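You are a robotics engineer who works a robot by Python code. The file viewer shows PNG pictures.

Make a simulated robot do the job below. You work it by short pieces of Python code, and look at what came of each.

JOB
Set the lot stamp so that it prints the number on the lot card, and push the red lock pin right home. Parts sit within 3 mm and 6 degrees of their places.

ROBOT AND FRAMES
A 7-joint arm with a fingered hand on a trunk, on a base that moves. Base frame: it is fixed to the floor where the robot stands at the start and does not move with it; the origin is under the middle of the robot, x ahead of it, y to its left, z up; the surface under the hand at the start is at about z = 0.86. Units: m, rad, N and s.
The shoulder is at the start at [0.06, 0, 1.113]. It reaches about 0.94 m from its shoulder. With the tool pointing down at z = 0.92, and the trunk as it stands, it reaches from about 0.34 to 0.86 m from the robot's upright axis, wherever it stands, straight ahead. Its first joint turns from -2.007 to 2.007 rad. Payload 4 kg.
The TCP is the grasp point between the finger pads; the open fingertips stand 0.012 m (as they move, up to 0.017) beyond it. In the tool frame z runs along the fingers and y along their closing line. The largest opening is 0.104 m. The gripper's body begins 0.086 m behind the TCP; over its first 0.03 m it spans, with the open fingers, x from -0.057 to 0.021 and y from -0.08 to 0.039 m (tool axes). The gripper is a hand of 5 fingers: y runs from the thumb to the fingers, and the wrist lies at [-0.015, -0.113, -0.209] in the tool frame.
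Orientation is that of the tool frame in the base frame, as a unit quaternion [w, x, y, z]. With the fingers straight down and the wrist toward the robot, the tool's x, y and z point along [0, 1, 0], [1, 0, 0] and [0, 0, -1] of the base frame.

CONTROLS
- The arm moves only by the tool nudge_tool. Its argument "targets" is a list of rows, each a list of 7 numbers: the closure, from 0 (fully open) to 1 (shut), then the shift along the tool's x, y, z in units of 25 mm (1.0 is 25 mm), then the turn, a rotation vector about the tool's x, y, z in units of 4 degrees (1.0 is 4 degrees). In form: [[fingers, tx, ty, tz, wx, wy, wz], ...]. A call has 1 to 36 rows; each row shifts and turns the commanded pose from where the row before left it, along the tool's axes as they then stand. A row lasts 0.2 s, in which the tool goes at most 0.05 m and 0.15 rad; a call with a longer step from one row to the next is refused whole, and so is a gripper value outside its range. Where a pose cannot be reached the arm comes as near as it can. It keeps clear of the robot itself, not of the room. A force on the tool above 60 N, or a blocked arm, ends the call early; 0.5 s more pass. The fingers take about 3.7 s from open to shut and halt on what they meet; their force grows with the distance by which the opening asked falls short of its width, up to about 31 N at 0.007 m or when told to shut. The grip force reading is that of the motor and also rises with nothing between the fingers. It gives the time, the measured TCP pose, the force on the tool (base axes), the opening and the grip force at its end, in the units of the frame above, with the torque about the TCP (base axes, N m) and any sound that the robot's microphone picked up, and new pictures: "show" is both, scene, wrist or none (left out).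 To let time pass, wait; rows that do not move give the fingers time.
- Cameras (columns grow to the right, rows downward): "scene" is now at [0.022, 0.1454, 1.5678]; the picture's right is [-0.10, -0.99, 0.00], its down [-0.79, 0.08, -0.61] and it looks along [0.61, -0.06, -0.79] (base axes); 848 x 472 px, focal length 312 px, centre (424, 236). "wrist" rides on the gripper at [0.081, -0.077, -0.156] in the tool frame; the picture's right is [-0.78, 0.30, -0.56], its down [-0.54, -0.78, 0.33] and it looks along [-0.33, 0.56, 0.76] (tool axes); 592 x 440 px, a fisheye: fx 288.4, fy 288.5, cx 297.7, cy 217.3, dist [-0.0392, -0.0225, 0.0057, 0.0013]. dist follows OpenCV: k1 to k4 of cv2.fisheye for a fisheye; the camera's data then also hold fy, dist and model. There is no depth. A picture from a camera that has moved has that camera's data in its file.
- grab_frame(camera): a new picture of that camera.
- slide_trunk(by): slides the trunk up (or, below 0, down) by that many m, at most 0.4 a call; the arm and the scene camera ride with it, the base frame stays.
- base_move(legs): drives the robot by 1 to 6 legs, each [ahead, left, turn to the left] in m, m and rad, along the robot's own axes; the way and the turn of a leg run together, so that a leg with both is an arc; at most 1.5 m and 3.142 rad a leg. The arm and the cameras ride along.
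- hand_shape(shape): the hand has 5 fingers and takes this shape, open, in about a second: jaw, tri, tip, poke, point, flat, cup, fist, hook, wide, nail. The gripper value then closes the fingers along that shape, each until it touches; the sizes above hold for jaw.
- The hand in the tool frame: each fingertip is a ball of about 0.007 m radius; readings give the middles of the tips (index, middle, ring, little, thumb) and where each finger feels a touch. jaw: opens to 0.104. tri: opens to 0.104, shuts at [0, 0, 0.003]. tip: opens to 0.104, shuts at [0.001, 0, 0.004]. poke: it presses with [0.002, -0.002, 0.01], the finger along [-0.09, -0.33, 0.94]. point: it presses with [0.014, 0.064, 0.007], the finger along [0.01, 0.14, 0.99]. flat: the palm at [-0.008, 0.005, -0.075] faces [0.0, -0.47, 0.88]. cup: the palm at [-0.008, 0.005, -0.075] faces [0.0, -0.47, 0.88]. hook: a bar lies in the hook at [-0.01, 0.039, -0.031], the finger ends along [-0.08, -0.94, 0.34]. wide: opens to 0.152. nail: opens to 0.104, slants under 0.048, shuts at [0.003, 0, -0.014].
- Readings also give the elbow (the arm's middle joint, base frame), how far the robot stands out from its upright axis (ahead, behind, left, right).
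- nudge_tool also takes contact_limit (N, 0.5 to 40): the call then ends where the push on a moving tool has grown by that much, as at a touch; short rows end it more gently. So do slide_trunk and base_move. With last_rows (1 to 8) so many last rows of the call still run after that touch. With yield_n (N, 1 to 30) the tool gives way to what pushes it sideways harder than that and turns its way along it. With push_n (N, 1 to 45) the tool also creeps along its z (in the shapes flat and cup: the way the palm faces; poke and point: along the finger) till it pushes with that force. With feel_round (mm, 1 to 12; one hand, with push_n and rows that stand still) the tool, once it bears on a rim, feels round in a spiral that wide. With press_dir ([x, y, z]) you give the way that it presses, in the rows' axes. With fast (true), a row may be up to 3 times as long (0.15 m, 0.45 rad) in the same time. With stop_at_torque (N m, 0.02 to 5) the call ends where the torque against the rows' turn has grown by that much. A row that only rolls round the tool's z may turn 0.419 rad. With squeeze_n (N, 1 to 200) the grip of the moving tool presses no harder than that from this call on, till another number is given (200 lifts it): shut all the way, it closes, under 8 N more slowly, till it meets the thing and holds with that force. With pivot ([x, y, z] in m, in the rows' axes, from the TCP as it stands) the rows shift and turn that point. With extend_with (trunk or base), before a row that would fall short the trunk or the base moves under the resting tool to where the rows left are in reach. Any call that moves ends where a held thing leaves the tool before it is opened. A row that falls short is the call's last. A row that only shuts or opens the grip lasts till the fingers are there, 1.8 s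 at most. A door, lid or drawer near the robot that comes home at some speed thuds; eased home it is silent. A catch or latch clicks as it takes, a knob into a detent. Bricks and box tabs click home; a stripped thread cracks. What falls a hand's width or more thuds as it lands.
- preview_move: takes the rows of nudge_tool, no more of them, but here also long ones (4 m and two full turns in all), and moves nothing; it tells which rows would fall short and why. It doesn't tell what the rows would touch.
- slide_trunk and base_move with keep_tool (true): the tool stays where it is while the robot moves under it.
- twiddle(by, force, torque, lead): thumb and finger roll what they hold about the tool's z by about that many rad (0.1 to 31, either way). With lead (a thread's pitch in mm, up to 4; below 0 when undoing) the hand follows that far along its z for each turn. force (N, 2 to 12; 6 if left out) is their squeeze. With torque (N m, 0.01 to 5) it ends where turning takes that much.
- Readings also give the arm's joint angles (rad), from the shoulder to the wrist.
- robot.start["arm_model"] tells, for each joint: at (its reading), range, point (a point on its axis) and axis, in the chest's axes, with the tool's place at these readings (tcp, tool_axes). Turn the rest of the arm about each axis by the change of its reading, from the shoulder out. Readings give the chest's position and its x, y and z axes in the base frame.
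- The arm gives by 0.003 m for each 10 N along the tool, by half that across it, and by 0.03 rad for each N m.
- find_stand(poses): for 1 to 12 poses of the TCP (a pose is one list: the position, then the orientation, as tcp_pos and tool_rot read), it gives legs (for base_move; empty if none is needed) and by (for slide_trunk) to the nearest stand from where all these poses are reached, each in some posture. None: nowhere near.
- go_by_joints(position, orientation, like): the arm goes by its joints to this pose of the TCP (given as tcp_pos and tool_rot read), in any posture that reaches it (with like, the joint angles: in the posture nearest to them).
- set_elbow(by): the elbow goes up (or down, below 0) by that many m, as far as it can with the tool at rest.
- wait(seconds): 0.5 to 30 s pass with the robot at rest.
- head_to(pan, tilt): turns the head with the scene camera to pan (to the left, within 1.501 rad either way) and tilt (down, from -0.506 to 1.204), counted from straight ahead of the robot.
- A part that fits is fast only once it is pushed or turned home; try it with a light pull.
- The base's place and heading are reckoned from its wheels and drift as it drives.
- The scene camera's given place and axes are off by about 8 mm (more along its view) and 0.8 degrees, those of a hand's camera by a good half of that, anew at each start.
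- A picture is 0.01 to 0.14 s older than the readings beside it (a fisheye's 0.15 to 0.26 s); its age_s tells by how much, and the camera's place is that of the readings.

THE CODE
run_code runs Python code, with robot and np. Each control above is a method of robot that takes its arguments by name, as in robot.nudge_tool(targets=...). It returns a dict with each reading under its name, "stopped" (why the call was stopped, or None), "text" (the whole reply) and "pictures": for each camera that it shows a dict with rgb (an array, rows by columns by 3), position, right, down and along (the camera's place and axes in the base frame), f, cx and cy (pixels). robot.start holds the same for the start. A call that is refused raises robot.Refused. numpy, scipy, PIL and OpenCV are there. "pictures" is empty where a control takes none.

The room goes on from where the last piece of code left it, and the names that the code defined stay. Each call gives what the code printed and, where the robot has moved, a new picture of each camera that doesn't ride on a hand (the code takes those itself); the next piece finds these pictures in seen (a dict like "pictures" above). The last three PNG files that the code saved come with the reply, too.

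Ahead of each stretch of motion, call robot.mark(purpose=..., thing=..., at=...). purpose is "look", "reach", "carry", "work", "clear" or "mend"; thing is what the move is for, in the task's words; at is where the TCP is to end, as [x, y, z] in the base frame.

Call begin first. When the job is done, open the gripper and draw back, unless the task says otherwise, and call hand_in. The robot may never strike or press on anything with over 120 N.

Request:
begin()

```text
The code runs in /workdir/runs/start0.
t: 0.0
tcp_pos: [0.4635, -0.0152, 1.1131]
tool_rot: [0.0, 0.707, 0.707, 0.0]
ft_force: [-0.3, -0.1, -0.1]
wrist_torque: [-0.05, 0.03, 0.02]
opening: 0.1036
grasp_force: 0.1
shape: jaw
fingertips: [[0.0056, 0.0584, 0.0029], [-0.0107, 0.0586, 0.0046], [-0.0281, 0.0586, -0.0003], [-0.0427, 0.0574, -0.0189], [0.0002, -0.0597, 0.0021]]
joint angles: [1.018, -0.136, 0.845, 2.063, 0.365, 0.552, -0.394]
elbow: [0.0363, 0.0414, 1.4598]
trunk travel left (down, up): [-0.693, 0.297]
robot x, y, heading: [0.0009, 0.0004, -0.002]
stands out: [0.54, 0.276, 0.276, 0.276]
chest position: [0.0008, -0.0002, 1.1129]
chest axes: [[1.0, 0.0, -0.0006], [0.0, 1.0, -0.0007], [0.0006, 0.0007, 1.0]]
head pan, tilt: [-0.105, 0.909]
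at 0 s; pictures: scene
```

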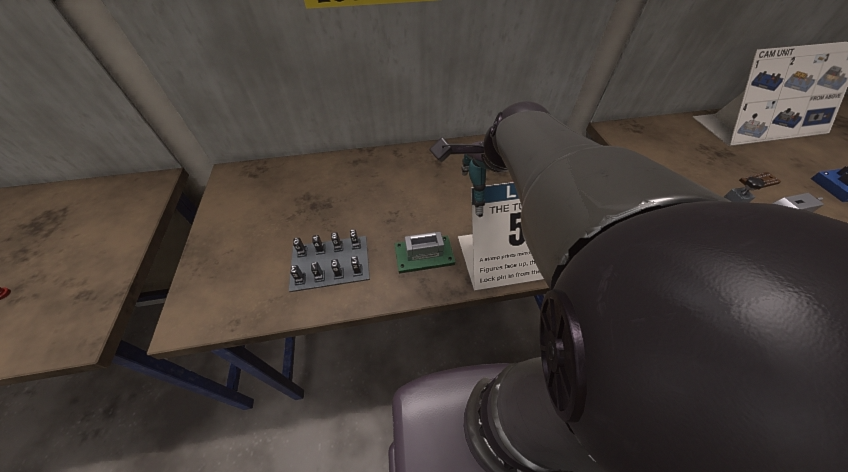

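```python
import numpy as np, cv2
from PIL import Image
print({k:v for k,v in robot.start.items() if k not in('pictures','text')})
s=robot.grab_frame(camera='scene'); w=robot.grab_frame(camera='wrist')
print(s['text']); print(w['text'])
S=s['pictures']['scene']; W=w['pictures']['wrist']
print({k:v for k,v in S.items() if k!='rgb'}); print({k:v for k,v in W.items() if k!='rgb'})
def crop(P,x0,y0,x1,y1,k,name):
    im=Image.fromarray(P['rgb']).crop((x0,y0,x1,y1)).resize((int((x1-x0)*k),int((y1-y0)*k)),Image.BICUBIC); im.save(name)
crop(S,270,170,560,310,5,'a.png')
crop(W,0,0,592,440,2,'b.png')
```

```text
{'stopped': None, 't': 0.0, 'tcp_pos': [0.4635, -0.0152, 1.1131], 'tool_rot': [0.0, 0.707, 0.707, 0.0], 'ft_force': [-0.3, -0.1, -0.1], 'wrist_torque': [-0.05, 0.03, 0.02], 'opening': 0.1036, 'grasp_force': 0.1, 'shape': 'jaw', 'fingertips': [[0.0056, 0.0584, 0.0029], [-0.0107, 0.0586, 0.0046], [-0.0281, 0.0586, -0.0003], [-0.0427, 0.0574, -0.0189], [0.0002, -0.0597, 0.0021]], 'joint angles': [1.018, -0.136, 0.845, 2.063, 0.365, 0.552, -0.394], 'elbow': [0.0363, 0.0414, 1.4598], 'trunk travel left (down, up)': [-0.693, 0.297], 'robot x, y, heading': [0.0009, 0.0004, -0.002], 'stands out': [0.54, 0.276, 0.276, 0.276], 'chest position': [0.0008, -0.0002, 1.1129], 'chest axes': [[1.0, 0.0, -0.0006], [0.0, 1.0, -0.0007], [0.0006, 0.0007, 1.0]], 'head pan, tilt': [-0.105, 0.909], 'arm_model': {'at': [1.017, -0.13631, 0.84474, 2.06385, 0.36408, 0.55117, -0.39427], 'range': [[-1.95477, 1.95477], [-0.31416, 2.70526], [-2.56563, 2.56563], [0.03491, 2.6529], [-2.86234, 2.86234], [-2.00713, 2.00713], [-3.00197, 3.00197]], 'point': [[0.0594, -0.0007, -0.0998], [0.0593, -0.0008, 0.0002], [0.0517, 0.0113, 0.1042], [0.0341, 0.0394, 0.3469], [0.1348, 0.0169, 0.3033], [0.3487, -0.0309, 0.2108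], [0.3909, -0.0308, 0.1549]], 'axis': [[0.0006, 0.0007, -1.0], [0.8506, 0.5259, 0.0009], [-0.0721, 0.1148, 0.9908], [0.1752, 0.9794, -0.1008], [0.8991, -0.2008, -0.389], [0.3066, 0.9231, 0.232], [0.6023, 0.0006, -0.7983]], 'slides': [False, False, False, False, False, False, False], 'tcp': [0.4623, -0.0157, 0.0016], 'tool_axes': [[-0.0001, 1.0, 0.0006], [1.0, 0.0001, 0.0006], [0.0006, 0.0006, -1.0]]}}
taken
taken
{'position': array([0.022 , 0.1454, 1.5678]), 'right': array([-1.037e-01, -9.946e-01,  8.000e-04]), 'down': array([-0.7857,  0.0814, -0.6132]), 'along': array([ 0.6098, -0.0642, -0.79  ]), 'f': 312.4, 'cx': 424.0, 'cy': 236.0, 'age_s': 0.039}
{'position': array([0.3866, 0.0688, 1.2686]), 'right': array([ 0.2957, -0.7757,  0.5575]), 'down': array([-0.7769, -0.5348, -0.3322]), 'along': array([ 0.5559, -0.3349, -0.7608]), 'f': 288.4, 'cx': 297.7, 'cy': 217.3, 'fy': 288.5, 'dist': array([-0.0392, -0.0225,  0.0057,  0.0013]), 'model': 'fisheye', 'age_s': 0.21}
at 0 s; pictures: a.png, b.png
```

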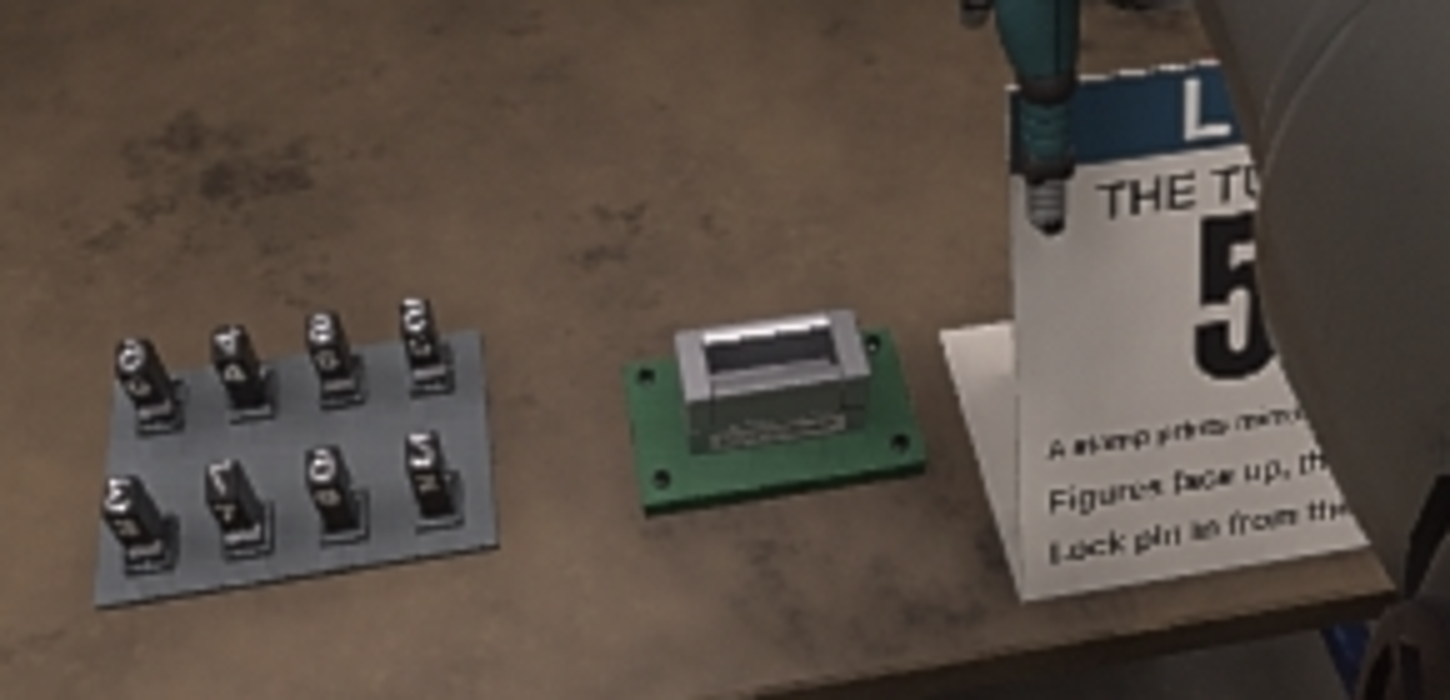

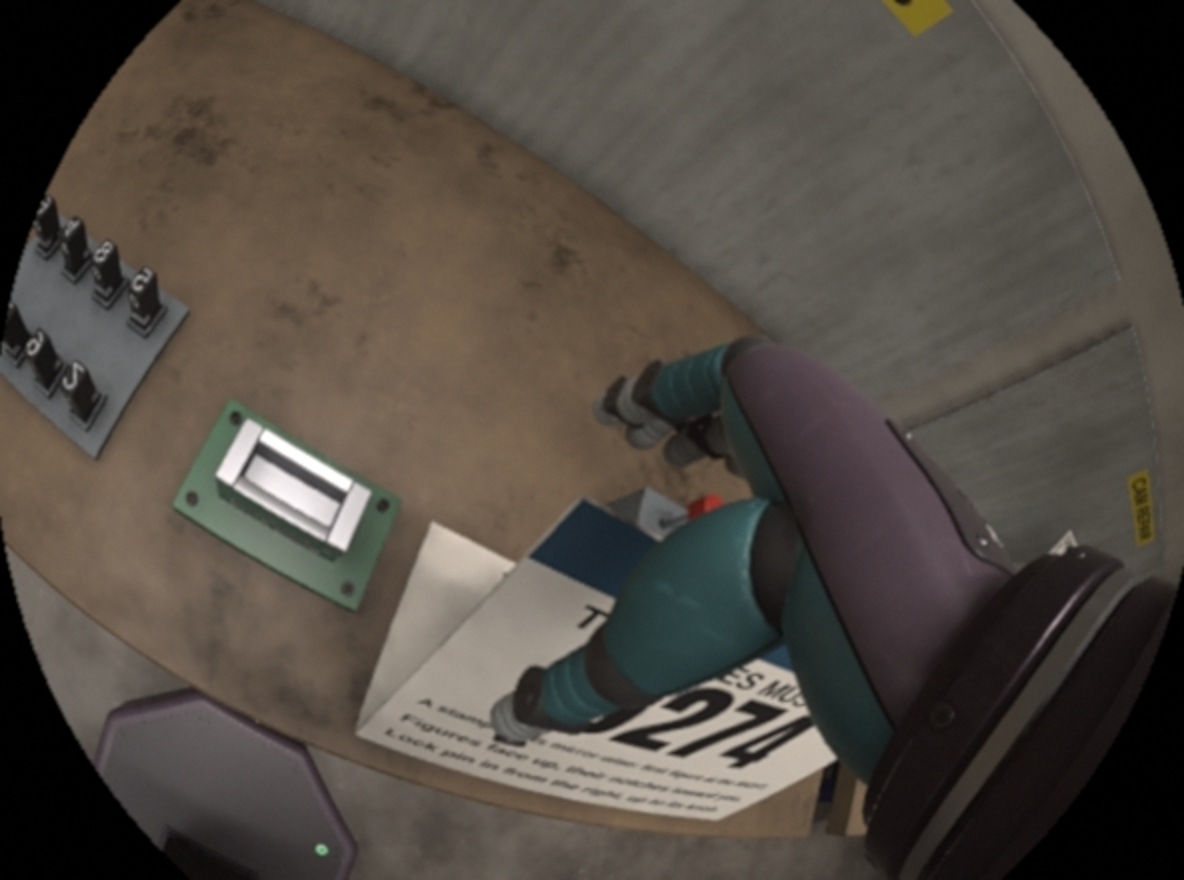

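```python
from scipy.spatial.transform import Rotation as Rot
def camR(P): 
    R=np.array([P['right'],P['down'],P['along']]).T
    u,_,v=np.linalg.svd(R); return u@v
def proj(P,X):
    X=np.asarray(X,float); c=(X-P['position'])@camR(P)
    if P.get('model')=='fisheye':
        r=np.hypot(c[...,0],c[...,1]); th=np.arctan2(r,c[...,2]); k=P['dist']
        td=th*(1+k[0]*th**2+k[1]*th**4+k[2]*th**6+k[3]*th**8); s=td/np.maximum(r,1e-12)
        return np.stack([P['f']*s*c[...,0]+P['cx'],P['fy']*s*c[...,1]+P['cy']],-1)
    return np.stack([P['f']*c[...,0]/c[...,2]+P['cx'],P['f']*c[...,1]/c[...,2]+P['cy']],-1)
def ray(P,u,v):
    if P.get('model')=='fisheye':
        x=(u-P['cx'])/P['f']; y=(v-P['cy'])/P['fy']; td=np.hypot(x,y); th=td; k=P['dist']
        for i in range(30): th=td/(1+k[0]*th**2+k[1]*th**4+k[2]*th**6+k[3]*th**8)
        d=np.array([np.sin(th)*x/td,np.sin(th)*y/td,np.cos(th)])
    else:
        d=np.array([(u-P['cx'])/P['f'],(v-P['cy'])/P['f'],1]); d/=np.linalg.norm(d)
    return camR(P)@d
def onz(P,u,v,z):
    d=ray(P,u,v); return P['position']+d*(z-P['position'][2])/d[2]
def tri(obs):
    A=np.zeros((3,3)); b=np.zeros(3)
    for P,u,v in obs:
        d=ray(P,u,v); M=np.eye(3)-np.outer(d,d); A+=M; b+=M@P['position']
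    X=np.linalg.solve(A,b)
    return X,[np.round(proj(P,X)-[u,v],1) for P,u,v in obs]
def plane_view(P,o,ex,ey,w,h,res,name=None):
    i,j=np.meshgrid(np.arange(int(w/res)),np.arange(int(h/res)))
    X=np.array(o)+i[...,None]*res*np.array(ex)+j[...,None]*res*np.array(ey)
    uv=proj(P,X).astype(np.float32)
    im=cv2.remap(P['rgb'],uv[...,0],uv[...,1],cv2.INTER_CUBIC)
    if name: Image.fromarray(im).save(name)
    return im
def avg(cam,n=6):
    Ps=[robot.grab_frame(camera=cam)['pictures'][cam] for i in range(n)]
    P=dict(Ps[-1]); P['rgb']=np.clip(np.mean([p['rgb'].astype(float) for p in Ps],0)+.5,0,255).astype(np.uint8); return P
# common points
pairs={'base FL':((645,508),(175,503)),'base FR':((924,462),(359,606)),'base BL':((623,365),(232,401)),'base BR':((889,328),(402,500)),
'top BL':((675,331),(247,419)),'top BR':((853,310),(371,490)),'top FR':((869,373),(344,549)),'top FL':((685,399),(216,472)),
'card BL':((1024,600),(358,733)),'card back':((940,331),(433,522)),'card TL':((1007,87),(583,499)),'tray FR':((498,545),(97,457)),'tray BR':((480,331),(187,311))}
for k,(a,b) in pairs.items():
    X,e=tri([(S,270+a[0]/5-.5,170+a[1]/5-.5),(W,b[0]/2-.5,b[1]/2-.5)]); print(k,X.round(4),e)
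S0=avg('scene'); W0=avg('wrist'); print(np.abs(S0['rgb'].astype(float)-S['rgb']).mean())
crop(W0,170,230,450,420,5,'b.png')
crop(S0,280,220,460,300,8,'a.png')
```

```text
base FL [0.4331 0.1613 0.8972] [array([1.9, 0.7]), array([-2. , -3.4])]
base FR [0.4395 0.0222 0.9112] [array([ 1.2, -0.1]), array([-2. , -1.3])]
base BL [0.5117 0.1654 0.9091] [array([2.7, 1.4]), array([-2.3, -5.5])]
base BR [0.5078 0.0307 0.934 ] [array([ 1.2, -0. ]), array([-2.1, -1.6])]
top BL [0.489  0.1375 0.9645] [array([2.7, 1.3]), array([-2.8, -5.8])]
top BR [0.4887 0.0535 0.975 ] [array([1.4, 0.1]), array([-2.4, -2.2])]
top FR [0.4538 0.0508 0.9704] [array([1.3, 0. ]), array([-2.2, -1.9])]
top FL [0.4547 0.1364 0.9567] [array([2.3, 0.9]), array([-2.6, -4.6])]
card BL [ 0.3637 -0.0125  0.9013] [array([ 0.5, -0.1]), array([-0.8, -0.4])]
card back [0.5076 0.0049 0.9287] [array([ 0.8, -0.1]), array([-1.4, -0.8])]
card TL [0.4586 0.0092 1.1445] [array([-0.8,  0.6]), array([3.6, 0.3])]
tray FR [0.4246 0.2351 0.8861] [array([2.1, 1.2]), array([-1.6, -4.2])]
tray BR [0.5521 0.2434 0.8937] [array([2.3, 2. ]), array([-0.7, -5.5])]
0.6213248520946594
at 0 s; pictures: b.png, a.png
```

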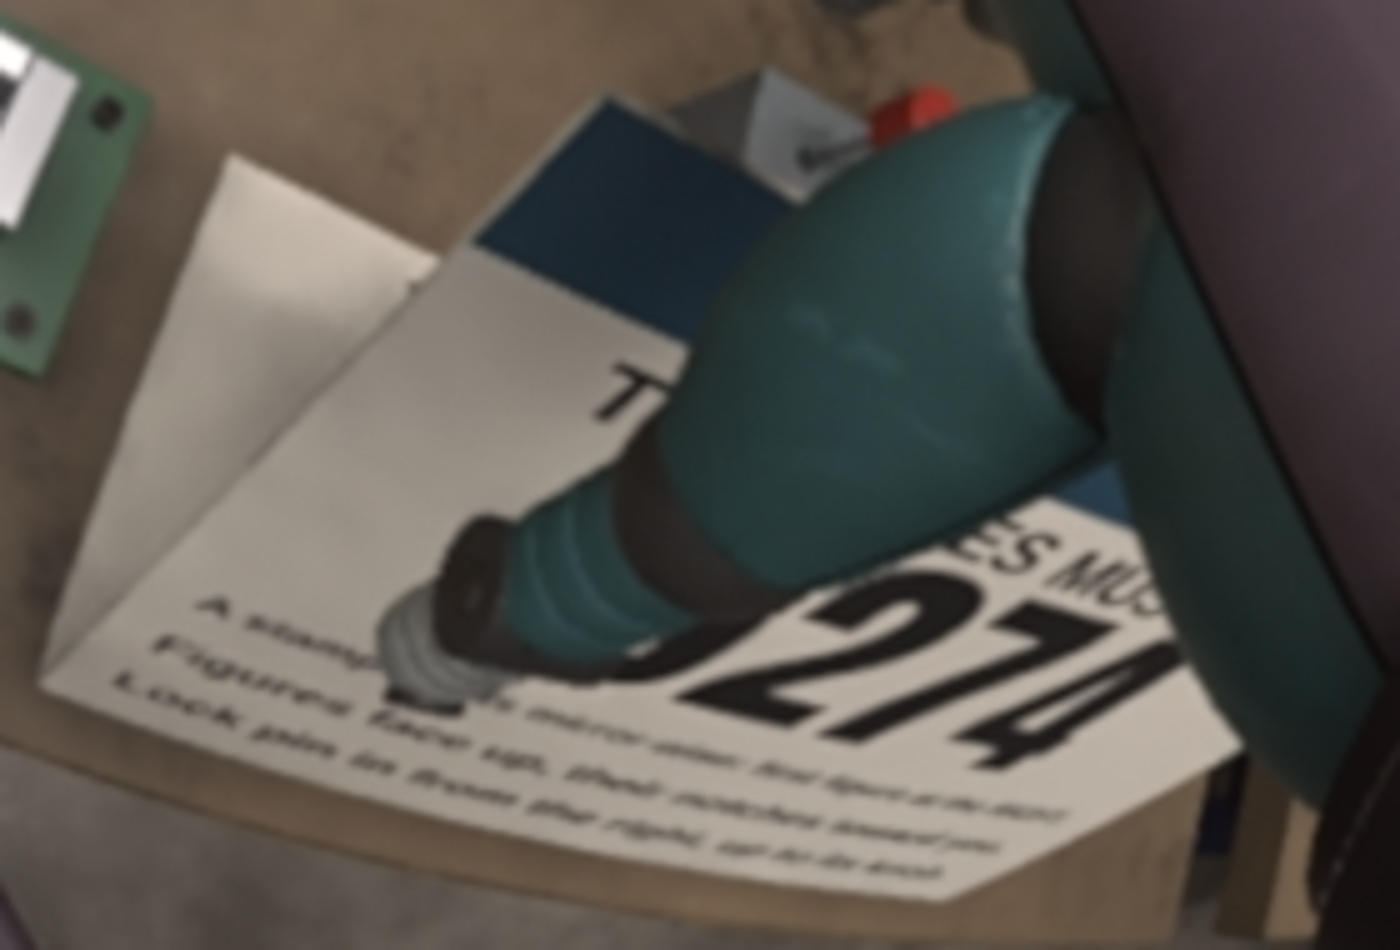

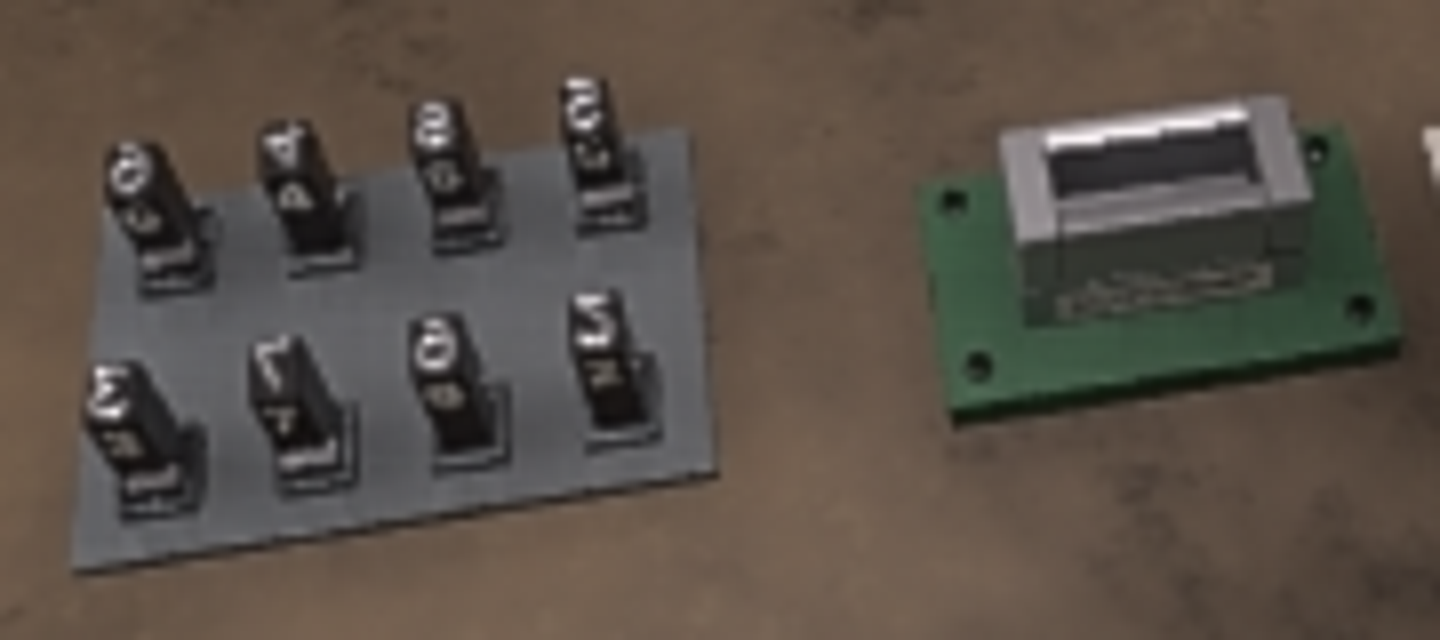

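```python
for k,(a,b) in pairs.items():
    for z in ([0.86] if 'top' not in k and 'base' not in k else [0.87] if 'base' in k else [0.90,0.91]):
        print(k,z,onz(S,270+a[0]/5-.5,170+a[1]/5-.5,z).round(4),onz(W,b[0]/2-.5,b[1]/2-.5,z).round(4))
plane_view(S0,[0.8,0.5,0.86],[0,-1,0],[-1,0,0],0.8,0.5,0.0006,'a.png');
plane_view(W0,[0.8,0.5,0.86],[0,-1,0],[-1,0,0],0.9,0.5,0.0006,'b.png');
```

```text
base FL 0.87 [0.4526 0.1666 0.87  ] [0.4344 0.1629 0.87  ]
base FR 0.87 [0.4657 0.0176 0.87  ] [0.4454 0.0136 0.87  ]
base BL 0.87 [0.5465 0.1738 0.87  ] [0.5206 0.1678 0.87  ]
base BR 0.87 [0.5571 0.0227 0.87  ] [0.5306 0.0196 0.87  ]
top BL 0.9 [0.544  0.1435 0.9   ] [0.5065 0.1439 0.9   ]
top BL 0.91 [0.5362 0.1436 0.91  ] [0.5032 0.1419 0.91  ]
top BR 0.9 [0.5485 0.0457 0.9   ] [0.514  0.0453 0.9   ]
top BR 0.91 [0.5406 0.0472 0.91  ] [0.5105 0.0459 0.91  ]
top FR 0.9 [0.5052 0.043  0.9   ] [0.4691 0.0428 0.9   ]
top FR 0.91 [0.4979 0.0445 0.91  ] [0.4668 0.0435 0.91  ]
top FL 0.9 [0.4984 0.1413 0.9   ] [0.4642 0.1422 0.9   ]
top FL 0.91 [0.4912 0.1413 0.91  ] [0.4621 0.1402 0.91  ]
card BL 0.86 [ 0.3847 -0.021   0.86  ] [ 0.3611 -0.023   0.86  ]
card back 0.86 [ 0.5596 -0.0079  0.86  ] [ 0.532  -0.0105  0.86  ]
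card TL 0.86 [ 0.7546 -0.0856  0.86  ] [ 0.6201 -0.1207  0.86  ]
tray FR 0.86 [0.4443 0.244  0.86  ] [0.424  0.2402 0.86  ]
tray BR 0.86 [0.5868 0.2547 0.86  ] [0.5603 0.251  0.86  ]
at 0 s; pictures: a.png, b.png
```

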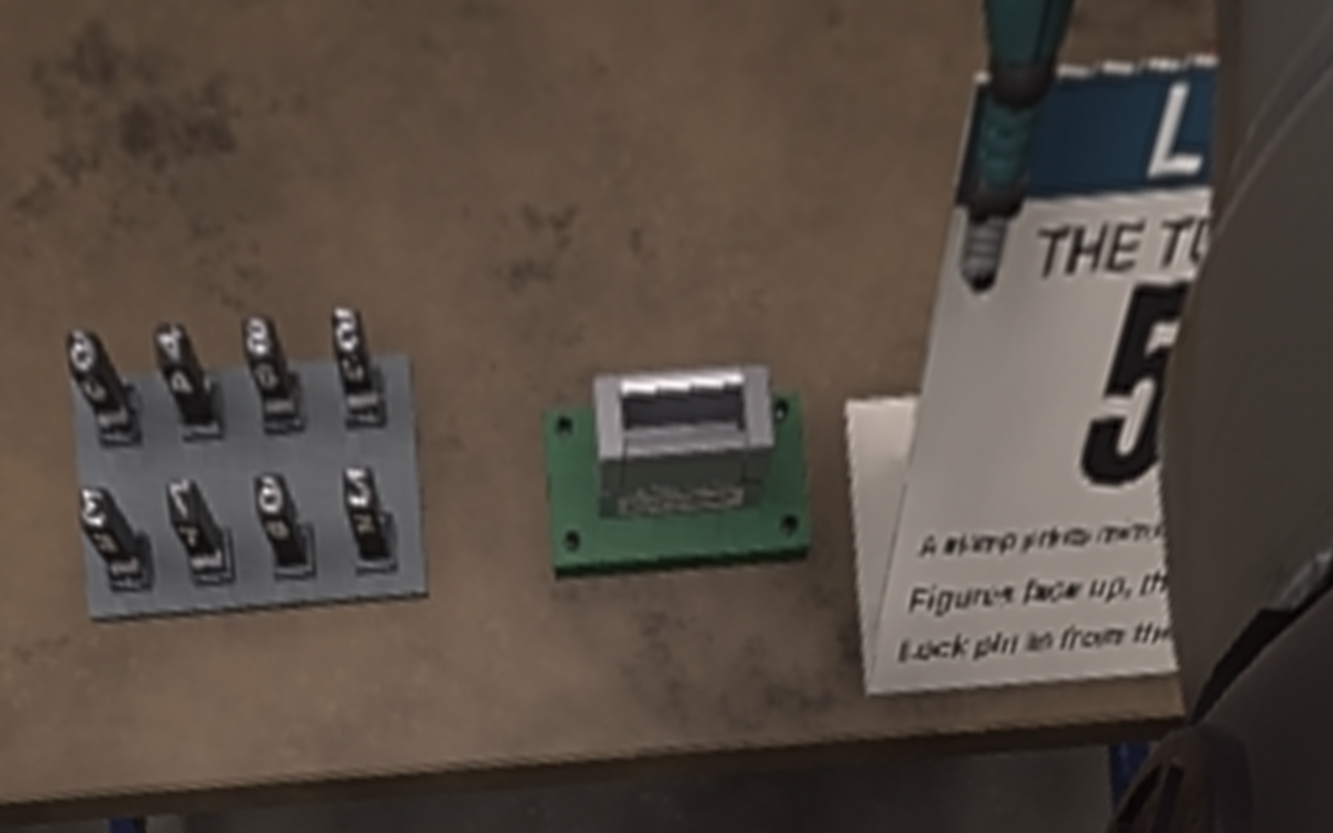

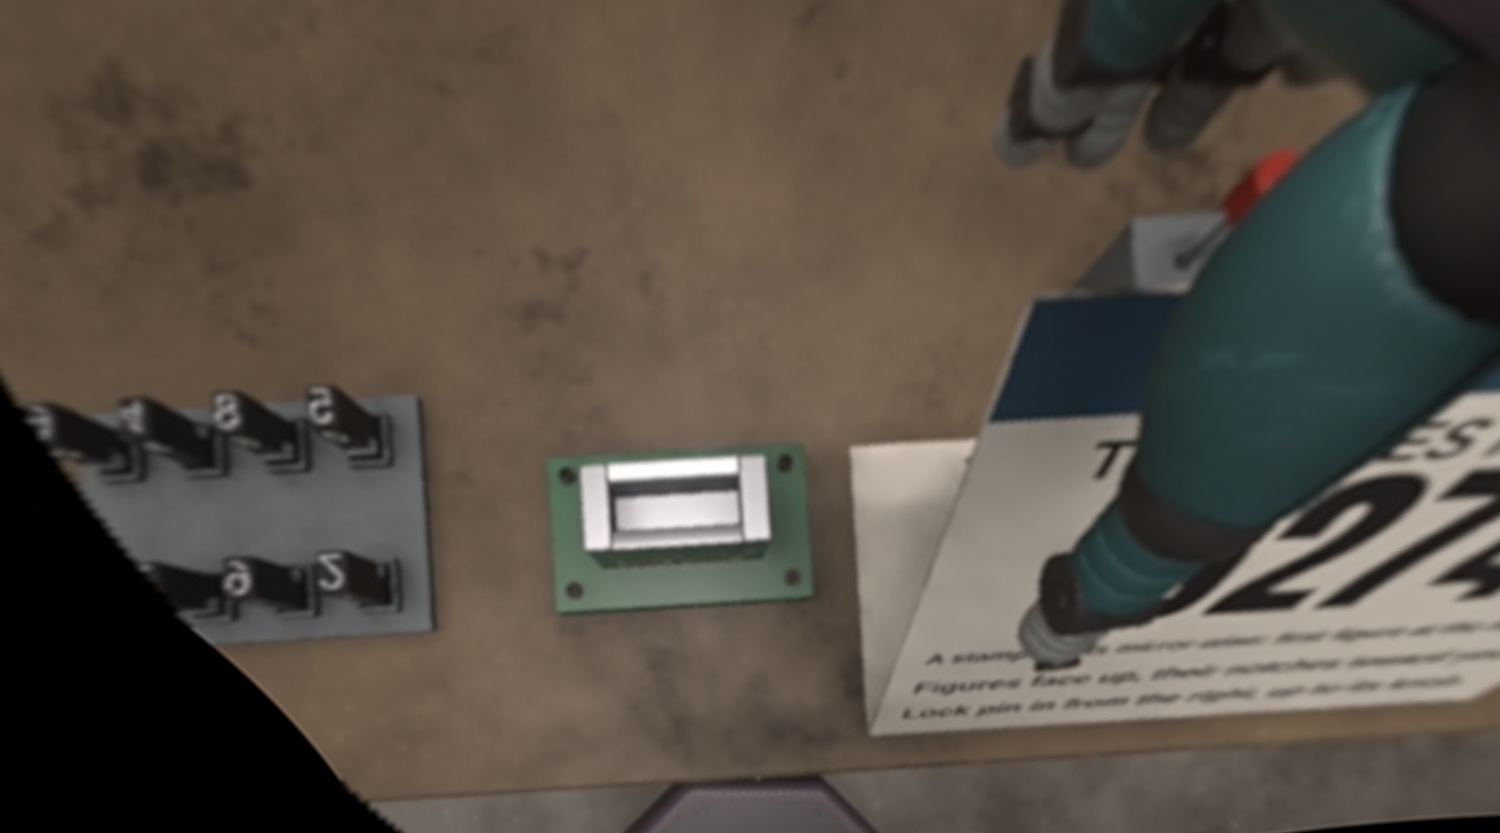

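```python
import pickle
def q2R(q): return Rot.from_quat([q[1],q[2],q[3],q[0]]).as_matrix()
def R2q(R): 
    q=Rot.from_matrix(R).as_quat(); return [q[3],q[0],q[1],q[2]]
R0=np.array([[0,1,0],[1,0,0],[0,0,-1.]])
def Rz(d): return Rot.from_euler('z',d,degrees=True).as_matrix()
def Rx(d): return Rot.from_euler('x',d,degrees=True).as_matrix()
def Ry(d): return Rot.from_euler('y',d,degrees=True).as_matrix()
st={'p':np.array(robot.start['tcp_pos']),'R':q2R(robot.start['tool_rot']),'g':0.0,'r':robot.start}
def rows_from(poses,gs,p=None,R=None):
    p=st['p'] if p is None else p; R=st['R'] if R is None else R; rows=[]
    for (pn,Rn),g in zip(poses,gs):
        rows.append([float(np.clip(g,0,1))]+list(map(float,R.T@(pn-p)/0.025))+list(map(float,np.degrees(Rot.from_matrix(R.T@Rn).as_rotvec())/4)))
        p,R=pn,Rn
    return rows
def line(p1,R1=None,step=0.03,astep=0.12,n=None,ease=True):
    p0,Ra=st['p'],st['R']; p1=np.array(p1,float); R1=Ra if R1 is None else R1
    rv=Rot.from_matrix(Ra.T@R1).as_rotvec()
    if n is None: n=int(max(1,np.ceil((1.35 if ease else 1)*max(np.linalg.norm(p1-p0)/step,np.linalg.norm(rv)/astep))))
    t=np.arange(1,n+1)/n
    if ease: t=0.3*t+0.7*(3*t**2-2*t**3)
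    return [(p0+s*(p1-p0),Ra@Rot.from_rotvec(s*rv).as_matrix()) for s in t]
def rep(r):
    st['r']=r
    print({k:r.get(k) for k in('t','stopped','tcp_pos','tool_rot','ft_force','wrist_torque','opening','grasp_force','joint angles')})
    ex={k:v for k,v in r.items() if k not in robot.start}
    if ex: print('  extra',ex)
def run(poses,g=None,**kw):
    n=len(poses)
    gs=[st['g']]*n if g is None else ([g]*n if np.isscalar(g) else g)
    r=robot.nudge_tool(targets=rows_from(poses,gs),**kw)
    st['g']=gs[-1]; rep(r)
    pm,Rm=np.array(r['tcp_pos']),q2R(r['tool_rot'])
    print('  off mm',((pm-poses[-1][0])*1000).round(1),'deg',np.degrees(Rot.from_matrix(Rm@poses[-1][1].T).as_rotvec()).round(2))
    if r['stopped'] or any(k in kw for k in('push_n','yield_n')): st['p'],st['R']=pm,Rm
    else: st['p'],st['R']=poses[-1]
    return r
views=[]
def snap(name=None,n=4):
    P=avg('wrist',n); r=st['r']; P['tcp']=np.array(r['tcp_pos']); P['Rt']=q2R(r['tool_rot']); P['tips']=r['fingertips']; P['cmd']=(st['p'].copy(),st['R'].copy()); P['q']=r['joint angles']
    views.append(P); print('view',len(views)-1)
    if name: crop(P,0,0,592,440,2,name)
    return P
snap()
robot.mark(purpose='reach',thing='type slug 5',at=[0.535,0.277,0.91])
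r=run(line([0.485,0.13,1.113]))
print(r['text'])
P=snap('a.png')
```

```text
view 0
{'t': 2.6, 'stopped': None, 'tcp_pos': [0.4867, 0.1316, 1.1137], 'tool_rot': [0.0, 0.707, 0.707, -0.001], 'ft_force': [0.7, 0.3, 0.1], 'wrist_torque': [0.01, -0.02, 0.02], 'opening': 0.1036, 'grasp_force': 0.0, 'joint angles': [1.445, -0.171, 1.686, 1.95, -0.014, 0.548, 0.307]}
  extra {"joints allow a turn about the tool's z of": [0.873, -0.175]}
  off mm [1.7 1.6 0.7] deg [-0.08  0.08  0.  ]
t: 2.6
tcp_pos: [0.4867, 0.1316, 1.1137]
tool_rot: [0.0, 0.707, 0.707, -0.001]
ft_force: [0.7, 0.3, 0.1]
wrist_torque: [0.01, -0.02, 0.02]
opening: 0.1036
grasp_force: 0.0
shape: jaw
fingertips: [[0.0056, 0.0584, 0.0029], [-0.0107, 0.0586, 0.0046], [-0.0281, 0.0586, -0.0003], [-0.0427, 0.0574, -0.0189], [0.0002, -0.0597, 0.0021]]
joint angles: [1.445, -0.171, 1.686, 1.95, -0.014, 0.548, 0.307]
elbow: [0.0514, 0.0578, 1.4543]
joints allow a turn about the tool's z of: [0.873, -0.175]
trunk travel left (down, up): [-0.693, 0.297]
robot x, y, heading: [0.0009, 0.0004, -0.002]
stands out: [0.561, 0.276, 0.276, 0.276]
chest position: [0.0009, 0.0002, 1.1126]
chest axes: [[1.0, 0.0, -0.0007], [0.0, 1.0, -0.001], [0.0007, 0.001, 1.0]]
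head pan, tilt: [-0.105, 0.909]
view 1
at 3 s; pictures: scene, a.png
```

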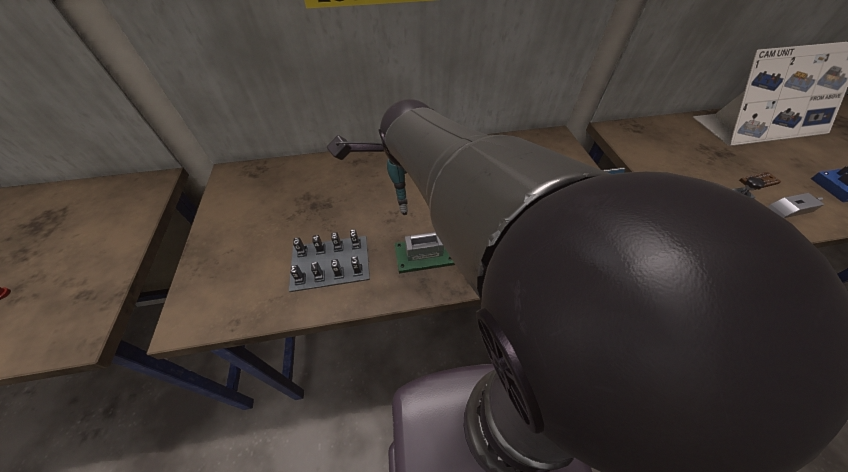

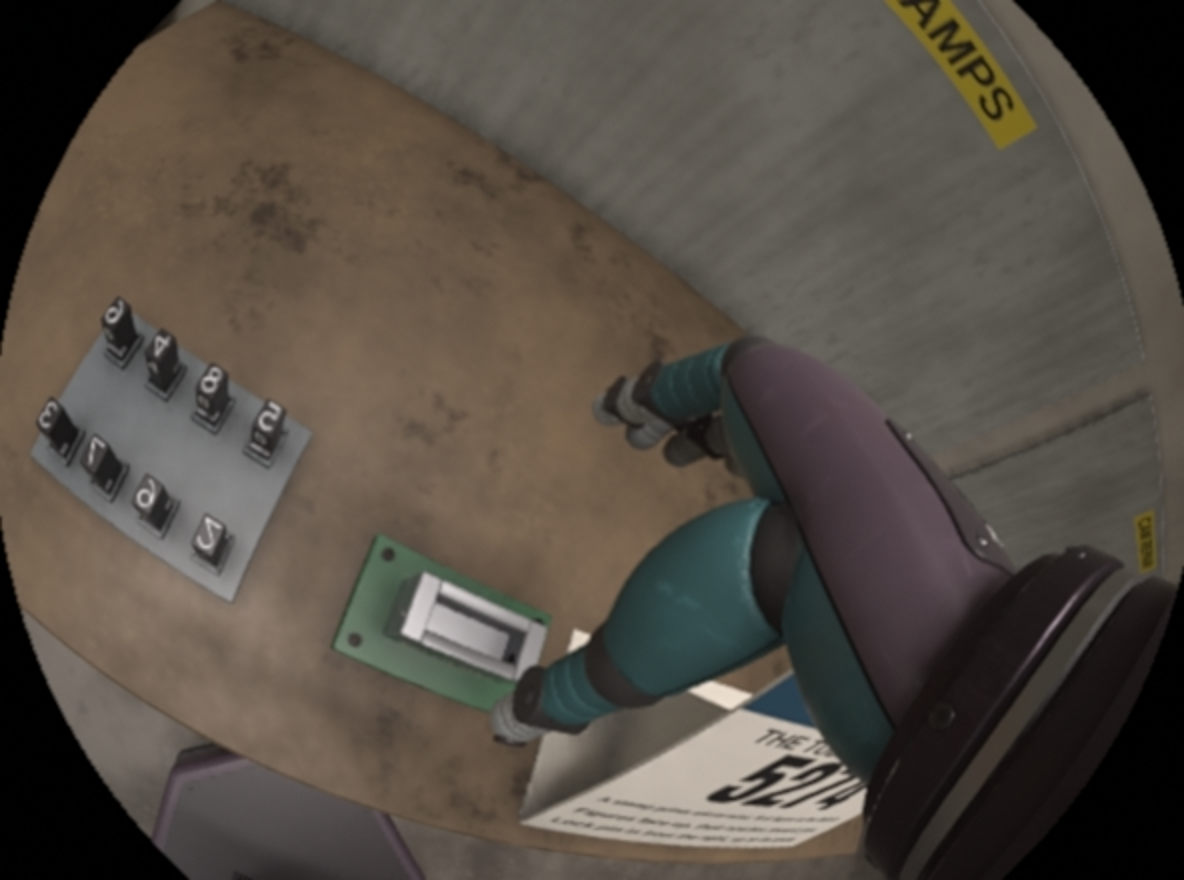

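```python
AM=robot.start['arm_model']; q0=np.array(AM['at']); RNG=np.array(AM['range'])
def fk(q,chest=np.array([0.0008,0,1.1129]),full=False):
    R=np.eye(3); t=np.zeros(3); pts=[]; axs=[]
    for i in range(7):
        a=np.array(AM['axis'][i]); a/=np.linalg.norm(a); p=np.array(AM['point'][i])
        pts.append(R@p+t+chest); axs.append(R@a)
        Ri=Rot.from_rotvec(a*(q[i]-q0[i])).as_matrix()
        t=t+R@(p-Ri@p); R=R@Ri
    P=R@np.array(AM['tcp'])+t+chest; RR=R@np.array(AM['tool_axes']).T
    return (P,RR,np.array(pts),np.array(axs)) if full else (P,RR)
print(fk(r['joint angles']))
def ik(p,R,qi,chest=np.array([0.0008,0,1.1129]),it=60,cen=0.0):
    q=np.array(qi,float)
    for k in range(it):
        P,RR,pts,axs=fk(q,chest,True)
        e=np.r_[p-P,0.3*Rot.from_matrix(R@RR.T).as_rotvec()]
        J=np.r_[np.cross(axs,P-pts).T,0.3*axs.T]
        Ji=J.T@np.linalg.inv(J@J.T+1e-5*np.eye(6))
        dq=Ji@e
        if cen and k<it-10:
            m=np.minimum(q-RNG[:,0],RNG[:,1]-q); gr=np.sign(RNG.mean(1)-q)*np.exp(-m/0.25)
            dq+=cen*(np.eye(7)-Ji@J)@gr
        dq*=min(1,0.3/np.abs(dq).max()); q=np.clip(q+dq,RNG[:,0],RNG[:,1])
        if not cen and np.linalg.norm(e)<1e-5: break
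    return q,np.linalg.norm(e)
V0,V1=views
pp={'base FL':((175,503),(333,646)),'base BL':((232,401),(377,535)),'top BL':((247,419),(424,573)),'top FL':((216,472),(402,633)),'card BL':((358,733),(522,822)),'card back':((433,522),(575,629)),'tray FR':((97,457),(232,601)),'tray BR':((187,311),(311,433)),'5':((143,282),(268,415)),'2':((74,377),(208,535))}
for k,(a,b) in pp.items():
    X,e=tri([(V0,a[0]/2-.5,a[1]/2-.5),(V1,b[0]/2-.5,b[1]/2-.5)]); print(k,X.round(4),e)
rng=np.random.default_rng(0)
for name,p in(('2',[0.45,0.275,0.915]),('4',[0.525,0.375,0.915])):
  for sgn in(1,-1):
    q=np.array(r['joint angles']); print(name,sgn)
    for yaw in range(0,181,20):
        q,e=ik(np.array(p),Rz(4+sgn*yaw)@R0,q,cen=0.3)
        print(yaw,q.round(2),round(e,4),fk(q,full=True)[2][3].round(2))
plane_view(V1,[0.6,0.48,0.92],[0,-1,0],[-1,0,0],0.5,0.22,0.00035,'a.png');
```

```text
(array([0.48460483, 0.12860945, 1.11502529]), array([[-1.85830521e-04,  1.00000001e+00,  5.62463571e-04],
       [ 9.99999826e-01,  1.85725472e-04,  8.26774080e-04],
       [ 8.26729529e-04,  5.62557208e-04, -9.99999860e-01]]))
base FL [0.4321 0.1619 0.8755] [array([-0.7,  0.9]), array([ 0.6, -0.9])]
base BL [0.5181 0.1672 0.873 ] [array([-0.6,  0.7]), array([ 0.6, -0.8])]
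top BL [0.4955 0.1376 0.9313] [array([-0.4,  0.5]), array([ 0.4, -0.5])]
top FL [0.4555 0.1355 0.9346] [array([-0.7,  0.9]), array([ 0.7, -0.9])]
card BL [ 0.3606 -0.021   0.8681] [array([-0.3,  0.5]), array([ 0.3, -0.5])]
card back [ 0.5295 -0.0094  0.865 ] [array([-0.3,  0.4]), array([ 0.2, -0.3])]
tray FR [0.4222 0.2369 0.8682] [array([-0.4,  0.6]), array([ 0.4, -0.6])]
tray BR [0.5553 0.2459 0.8714] [array([-0.1,  0.1]), array([ 0.1, -0.1])]
5 [0.5325 0.2731 0.9155] [array([-0.2,  0.2]), array([ 0.2, -0.3])]
2 [0.4456 0.2648 0.9231] [array([-0.5,  0.6]), array([ 0.5, -0.7])]
2 1
0 [ 1.76 -0.31  2.32  2.06  0.56  0.09  0.18] 0.1651 [0.08 0.11 1.45]
20 [ 1.95 -0.31  2.52  2.09 -1.17 -0.17  1.5 ] 0.141 [0.1  0.1  1.45]
40 [ 1.95 -0.31  2.42  2.08 -1.34 -0.5   1.33] 0.1661 [0.1  0.1  1.45]
60 [ 1.95 -0.31  2.31  2.04 -1.49 -0.85  1.15] 0.2093 [0.1  0.1  1.45]
80 [ 1.95 -0.31  2.24  1.97 -1.61 -1.16  0.94] 0.2602 [0.1  0.1  1.45]
100 [ 1.95 -0.31  2.19  1.88 -1.74 -1.43  0.71] 0.3068 [0.1  0.1  1.45]
120 [ 1.95 -0.31  2.18  1.78 -1.88 -1.61  0.47] 0.3403 [0.1  0.1  1.45]
140 [ 1.95 -0.31  2.2   1.68 -2.03 -1.71  0.23] 0.358 [0.1  0.1  1.45]
160 [ 1.95 -0.31  2.23  1.6  -2.2  -1.74  0.02] 0.3621 [0.1  0.1  1.45]
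180 [ 1.95 -0.31  2.28  1.53 -2.39 -1.73 -0.19] 0.3559 [0.1  0.1  1.45]
2 -1
0 [ 1.76 -0.31  2.32  2.06  0.56  0.09  0.18] 0.1651 [0.08 0.11 1.45]
20 [ 1.78 -0.31  2.43  1.98 -0.45  0.35  1.51] 0.1697 [0.08 0.1  1.45]
40 [ 1.85 -0.31  2.54  1.87 -0.46  0.65  1.81] 0.1844 [0.09 0.1  1.45]
60 [ 1.9  -0.31  2.57  1.75 -0.34  0.9   1.99] 0.2103 [0.09 0.1  1.45]
80 [ 1.95 -0.31  2.57  1.65 -0.2   1.12  2.16] 0.2388 [0.1  0.1  1.45]
100 [ 1.95 -0.31  2.57  1.55 -0.03  1.3   2.32] 0.2672 [0.1  0.1  1.45]
120 [ 1.95 -0.31  2.5   1.49  0.16  1.45  2.46] 0.2956 [0.1  0.1  1.45]
140 [ 1.95 -0.31  2.42  1.47  0.36  1.58  2.61] 0.321 [0.1  0.1  1.45]
160 [ 1.95 -0.31  2.34  1.48  0.56  1.67  2.77] 0.3417 [0.1  0.1  1.45]
180 [ 1.95 -0.31  2.27  1.53  0.76  1.73  2.95] 0.3563 [0.1  0.1  1.45]
4 1
0 [ 1.86 -0.31  2.38  1.75  0.43  0.25  0.38] 0.2824 [0.09 0.1  1.45]
20 [ 1.95 -0.31  2.5   1.78  1.22  0.23 -0.78] 0.2653 [0.1  0.1  1.45]
40 [ 1.95 -0.31  2.44  1.79  1.59  0.52 -1.45] 0.2844 [0.1  0.1  1.45]
60 [ 1.95 -0.31  2.35  1.76  1.61  0.87 -1.77] 0.324 [0.1  0.1  1.45]
80 [ 1.95 -0.31  2.27  1.71  1.57  1.2  -2.04] 0.3736 [0.1  0.1  1.45]
100 [ 1.95 -0.31  2.21  1.64  1.5   1.49 -2.3 ] 0.4216 [0.1  0.1  1.45]
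120 [ 1.95 -0.31  2.19  1.55  1.39  1.69 -2.56] 0.458 [0.1  0.1  1.45]
140 [ 1.95 -0.31  2.19  1.45  1.24  1.81 -2.82] 0.4786 [0.1  0.1  1.45]
160 [ 1.95 -0.31  2.23  1.36  1.07  1.88 -3.  ] 0.4784 [0.1  0.1  1.45]
180 [ 1.95 -0.31  2.31  1.27  0.88  1.91 -3.  ] 0.4543 [0.1  0.1  1.45]
4 -1
0 [ 1.86 -0.31  2.38  1.75  0.43  0.25  0.38] 0.2824 [0.09 0.1  1.45]
20 [ 1.88 -0.31  2.47  1.66 -0.19  0.47  1.28] 0.2897 [0.09 0.1  1.45]
40 [ 1.92 -0.31  2.54  1.56 -0.28  0.76  1.64] 0.3088 [0.1  0.1  1.45]
60 [ 1.95 -0.31  2.57  1.45 -0.22  1.01  1.88] 0.3363 [0.1  0.1  1.45]
80 [ 1.95 -0.31  2.56  1.34 -0.09  1.24  2.06] 0.3667 [0.1  0.1  1.45]
100 [ 1.95 -0.31  2.5   1.26  0.09  1.43  2.23] 0.3979 [0.1  0.1  1.45]
120 [ 1.95 -0.31  2.43  1.22  0.29  1.59  2.39] 0.4268 [0.1  0.1  1.45]
140 [ 1.95 -0.31  2.35  1.21  0.49  1.72  2.57] 0.4515 [0.1  0.1  1.45]
160 [ 1.95 -0.31  2.29  1.23  0.7   1.81  2.77] 0.4707 [0.1  0.1  1.45]
180 [ 1.95 -0.31  2.24  1.29  0.89  1.87  2.98] 0.4832 [0.1  0.1  1.45]
at 3 s; pictures: a.png
```

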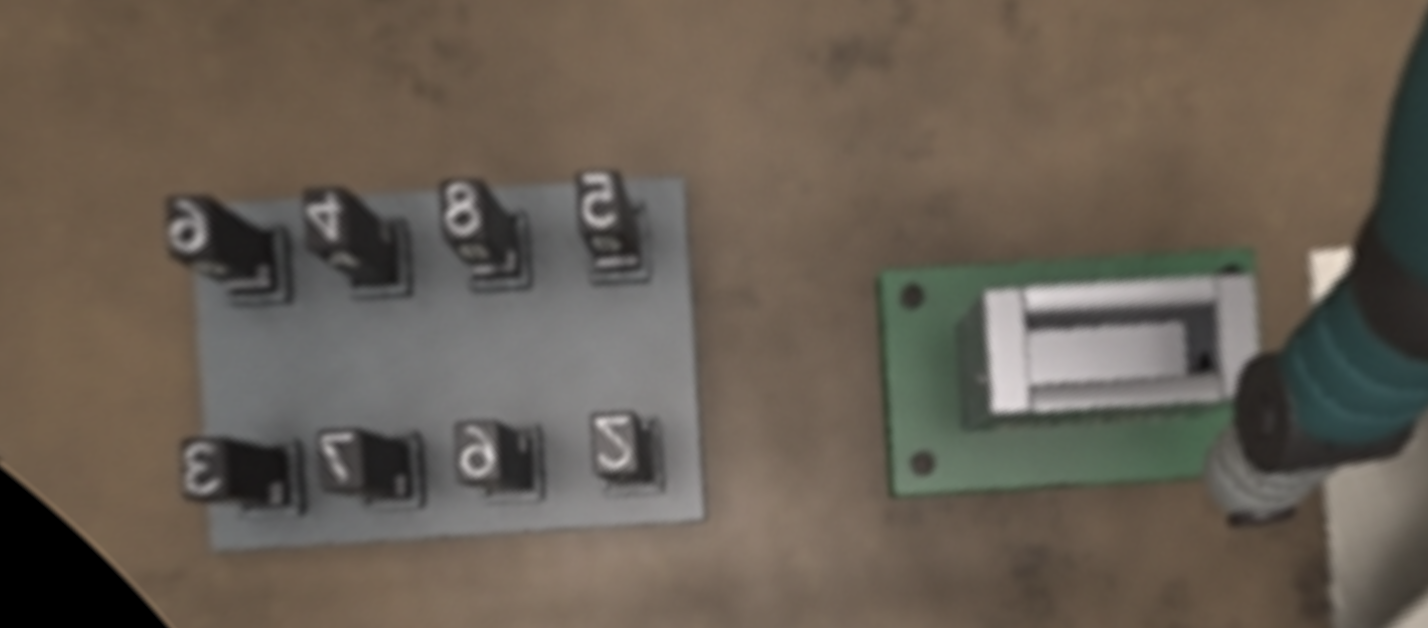

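```python
pv=robot.preview_move(targets=rows_from(line([0.53,0.273,0.99],Rz(4)@R0),[0]*40)); print(pv['text'])
for name,p in(('2',[0.447,0.266,0.915]),('4',[0.525,0.368,0.915])):
  for sgn in(1,-1):
    q=np.array([-0.5,0.5,0,1.8,0,0.3,0]); print(name,sgn)
    for yaw in range(0,181,20):
        q,e=ik(np.array(p),Rz(4+sgn*yaw)@R0,q,cen=0.1)
        print(yaw,q.round(2),round(e,4),fk(q,full=True)[2][3].round(2))
for p in ([0.53,0.273,1.0],[0.53,0.273,0.91],[0.478,0.065,0.95]):
    q,e=ik(np.array(p),Rz(4)@R0,[-0.5,0.5,0,1.8,0,0.3,0],cen=0.1); print(p,q.round(2),e,fk(q,full=True)[2][3].round(2))
    q,e=ik(np.array(p),Rz(4)@R0,[0.5,0.5,0.8,1.8,0,0.3,0],cen=0.1); print(p,q.round(2),e,fk(q,full=True)[2][3].round(2))
```

```text
would fall short: row 5, 6, 7, 8, 9 (row 5: joint 1, 2 at its end (1 is at the shoulder); short by 0.021 m and 0.0 rad; another posture of the arm reaches the last pose; with extend_with the robot looks for a place from which the rows are in reach)
fingertips at the last pose, as now bent (base frame): [[0.587, 0.283, 0.988], [0.589, 0.266, 0.987], [0.591, 0.25, 0.991], [0.59, 0.234, 1.01], [0.471, 0.269, 0.989]]
2 1
0 [-1.34  0.66 -0.74  2.04  0.03  0.08  0.72] 0.0 [0.11 0.21 1.39]
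20 [-0.9   0.53 -0.33  2.07 -0.21 -0.07  0.46] 0.0 [0.17 0.14 1.42]
40 [-0.27  0.53  0.29  2.05 -0.63 -0.06  0.34] 0.0 [0.23 0.05 1.41]
60 [ 0.32  0.81  0.95  1.98 -0.96  0.21  0.07] 0.0 [ 0.3  -0.08  1.35]
80 [ 0.5   1.15  1.26  1.86 -0.95  0.57 -0.42] 0.0 [ 0.34 -0.15  1.26]
100 [ 0.48  1.32  1.38  1.71 -0.85  0.86 -0.86] 0.0 [ 0.36 -0.16  1.2 ]
120 [ 0.39  1.37  1.4   1.56 -0.76  1.12 -1.22] 0.0 [ 0.38 -0.13  1.18]
140 [ 0.28  1.37  1.36  1.42 -0.67  1.34 -1.56] 0.0 [ 0.39 -0.09  1.18]
160 [ 0.14  1.31  1.24  1.29 -0.59  1.52 -1.89] 0.0 [ 0.39 -0.05  1.2 ]
180 [-0.    1.24  1.08  1.2  -0.54  1.66 -2.23] 0.0 [0.39 0.   1.23]
2 -1
0 [-1.34  0.66 -0.74  2.04  0.03  0.08  0.72] 0.0 [0.11 0.21 1.39]
20 [-1.53  0.81 -0.93  1.94  0.11  0.34  1.06] 0.0 [0.07 0.25 1.35]
40 [-1.54  0.9  -0.95  1.82  0.08  0.63  1.41] 0.0 [0.07 0.27 1.33]
60 [-1.47  0.94 -0.9   1.67  0.07  0.91  1.71] 0.0 [0.09 0.28 1.32]
80 [-1.37  0.99 -0.85  1.52  0.11  1.17  1.96] 0.0 [0.12 0.28 1.31]
100 [-1.26  1.04 -0.82  1.37  0.2   1.4   2.19] 0.0 [0.15 0.29 1.29]
120 [-1.17  1.09 -0.82  1.26  0.34  1.59  2.42] 0.0 [0.18 0.28 1.28]
140 [-1.1   1.14 -0.86  1.19  0.53  1.74  2.64] 0.0 [0.2  0.28 1.26]
160 [-1.07  1.2  -0.98  1.17  0.78  1.85  2.86] 0.0 [0.22 0.28 1.24]
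180 [-1.09  1.32 -1.22  1.2   1.13  1.99  3.  ] 0.0108 [0.22 0.3  1.2 ]
4 1
0 [-1.19  0.86 -0.61  1.57  0.    0.33  0.81] 0.0 [0.16 0.25 1.34]
20 [-0.89  0.75 -0.27  1.63 -0.1   0.16  0.43] 0.0 [0.21 0.19 1.37]
40 [-0.45  0.75  0.23  1.62 -0.25  0.15  0.04] 0.0 [0.28 0.1  1.37]
60 [-0.09  0.9   0.68  1.54 -0.39  0.31 -0.36] 0.0 [0.33 0.02 1.33]
80 [ 0.06  1.09  0.95  1.41 -0.46  0.57 -0.75] 0.0 [ 0.37 -0.02  1.28]
100 [ 0.06  1.23  1.09  1.23 -0.47  0.88 -1.1 ] 0.0 [ 0.39 -0.02  1.23]
120 [-0.02  1.32  1.14  1.02 -0.47  1.19 -1.43] 0.0 [0.4  0.01 1.2 ]
140 [-0.16  1.37  1.11  0.78 -0.45  1.49 -1.74] 0.0 [0.4  0.05 1.18]
160 [-0.33  1.41  0.99  0.51 -0.42  1.77 -2.08] 0.0 [0.39 0.11 1.17]
180 [-0.54  1.5   0.8   0.16 -0.41  2.01 -2.47] 0.0202 [0.36 0.18 1.14]
4 -1
0 [-1.19  0.86 -0.61  1.57  0.    0.33  0.81] 0.0 [0.16 0.25 1.34]
20 [-1.31  0.98 -0.77  1.46  0.04  0.59  1.15] 0.0 [0.13 0.28 1.31]
40 [-1.31  1.07 -0.81  1.29  0.06  0.89  1.45] 0.0 [0.14 0.3  1.28]
60 [-1.25  1.16 -0.82  1.09  0.1   1.2   1.72] 0.0 [0.16 0.3  1.25]
80 [-1.14  1.24 -0.79  0.86  0.17  1.51  1.99] 0.0 [0.2  0.3  1.23]
100 [-1.01  1.33 -0.73  0.6   0.24  1.79  2.29] 0.0 [0.24 0.29 1.2 ]
120 [-0.84  1.43 -0.59  0.3   0.29  2.01  2.65] 0.0145 [0.29 0.26 1.16]
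140 [-0.7   1.58 -0.51  0.03  0.47  2.01  3.  ] 0.097 [0.33 0.22 1.11]
160 [-0.69  1.5  -0.66  0.13  0.79  2.01  3.  ] 0.0914 [0.33 0.22 1.14]
180 [-0.71  1.48 -0.98  0.25  1.24  2.01  3.  ] 0.1979 [0.32 0.23 1.15]
[0.53, 0.273, 1.0] [-1.05  0.54 -0.57  1.75 -0.12  0.36  0.66] 1.6584466591667493e-16 [0.15 0.16 1.41]
[0.53, 0.273, 1.0] [-0.82  0.49 -0.26  1.75 -0.53  0.4   0.99] 1.8616310775115636e-16 [0.17 0.12 1.42]
[0.53, 0.273, 0.91] [-1.04  0.74 -0.57  1.79  0.02  0.15  0.62] 1.0373342287390991e-16 [0.18 0.2  1.37]
[0.53, 0.273, 0.91] [-1.01  0.73 -0.52  1.79 -0.17  0.15  0.8 ] 3.5655496722368484e-16 [0.18 0.2  1.37]
[0.478, 0.065, 0.95] [-0.28  0.32 -0.15  2.22 -0.   -0.03  0.08] 1.1786436181620566e-16 [0.17 0.03 1.45]
[0.478, 0.065, 0.95] [-0.3   0.32 -0.18  2.22 -0.2  -0.03  0.29] 2.298787950424923e-16 [0.16 0.03 1.45]
at 3 s; pictures: scene
```

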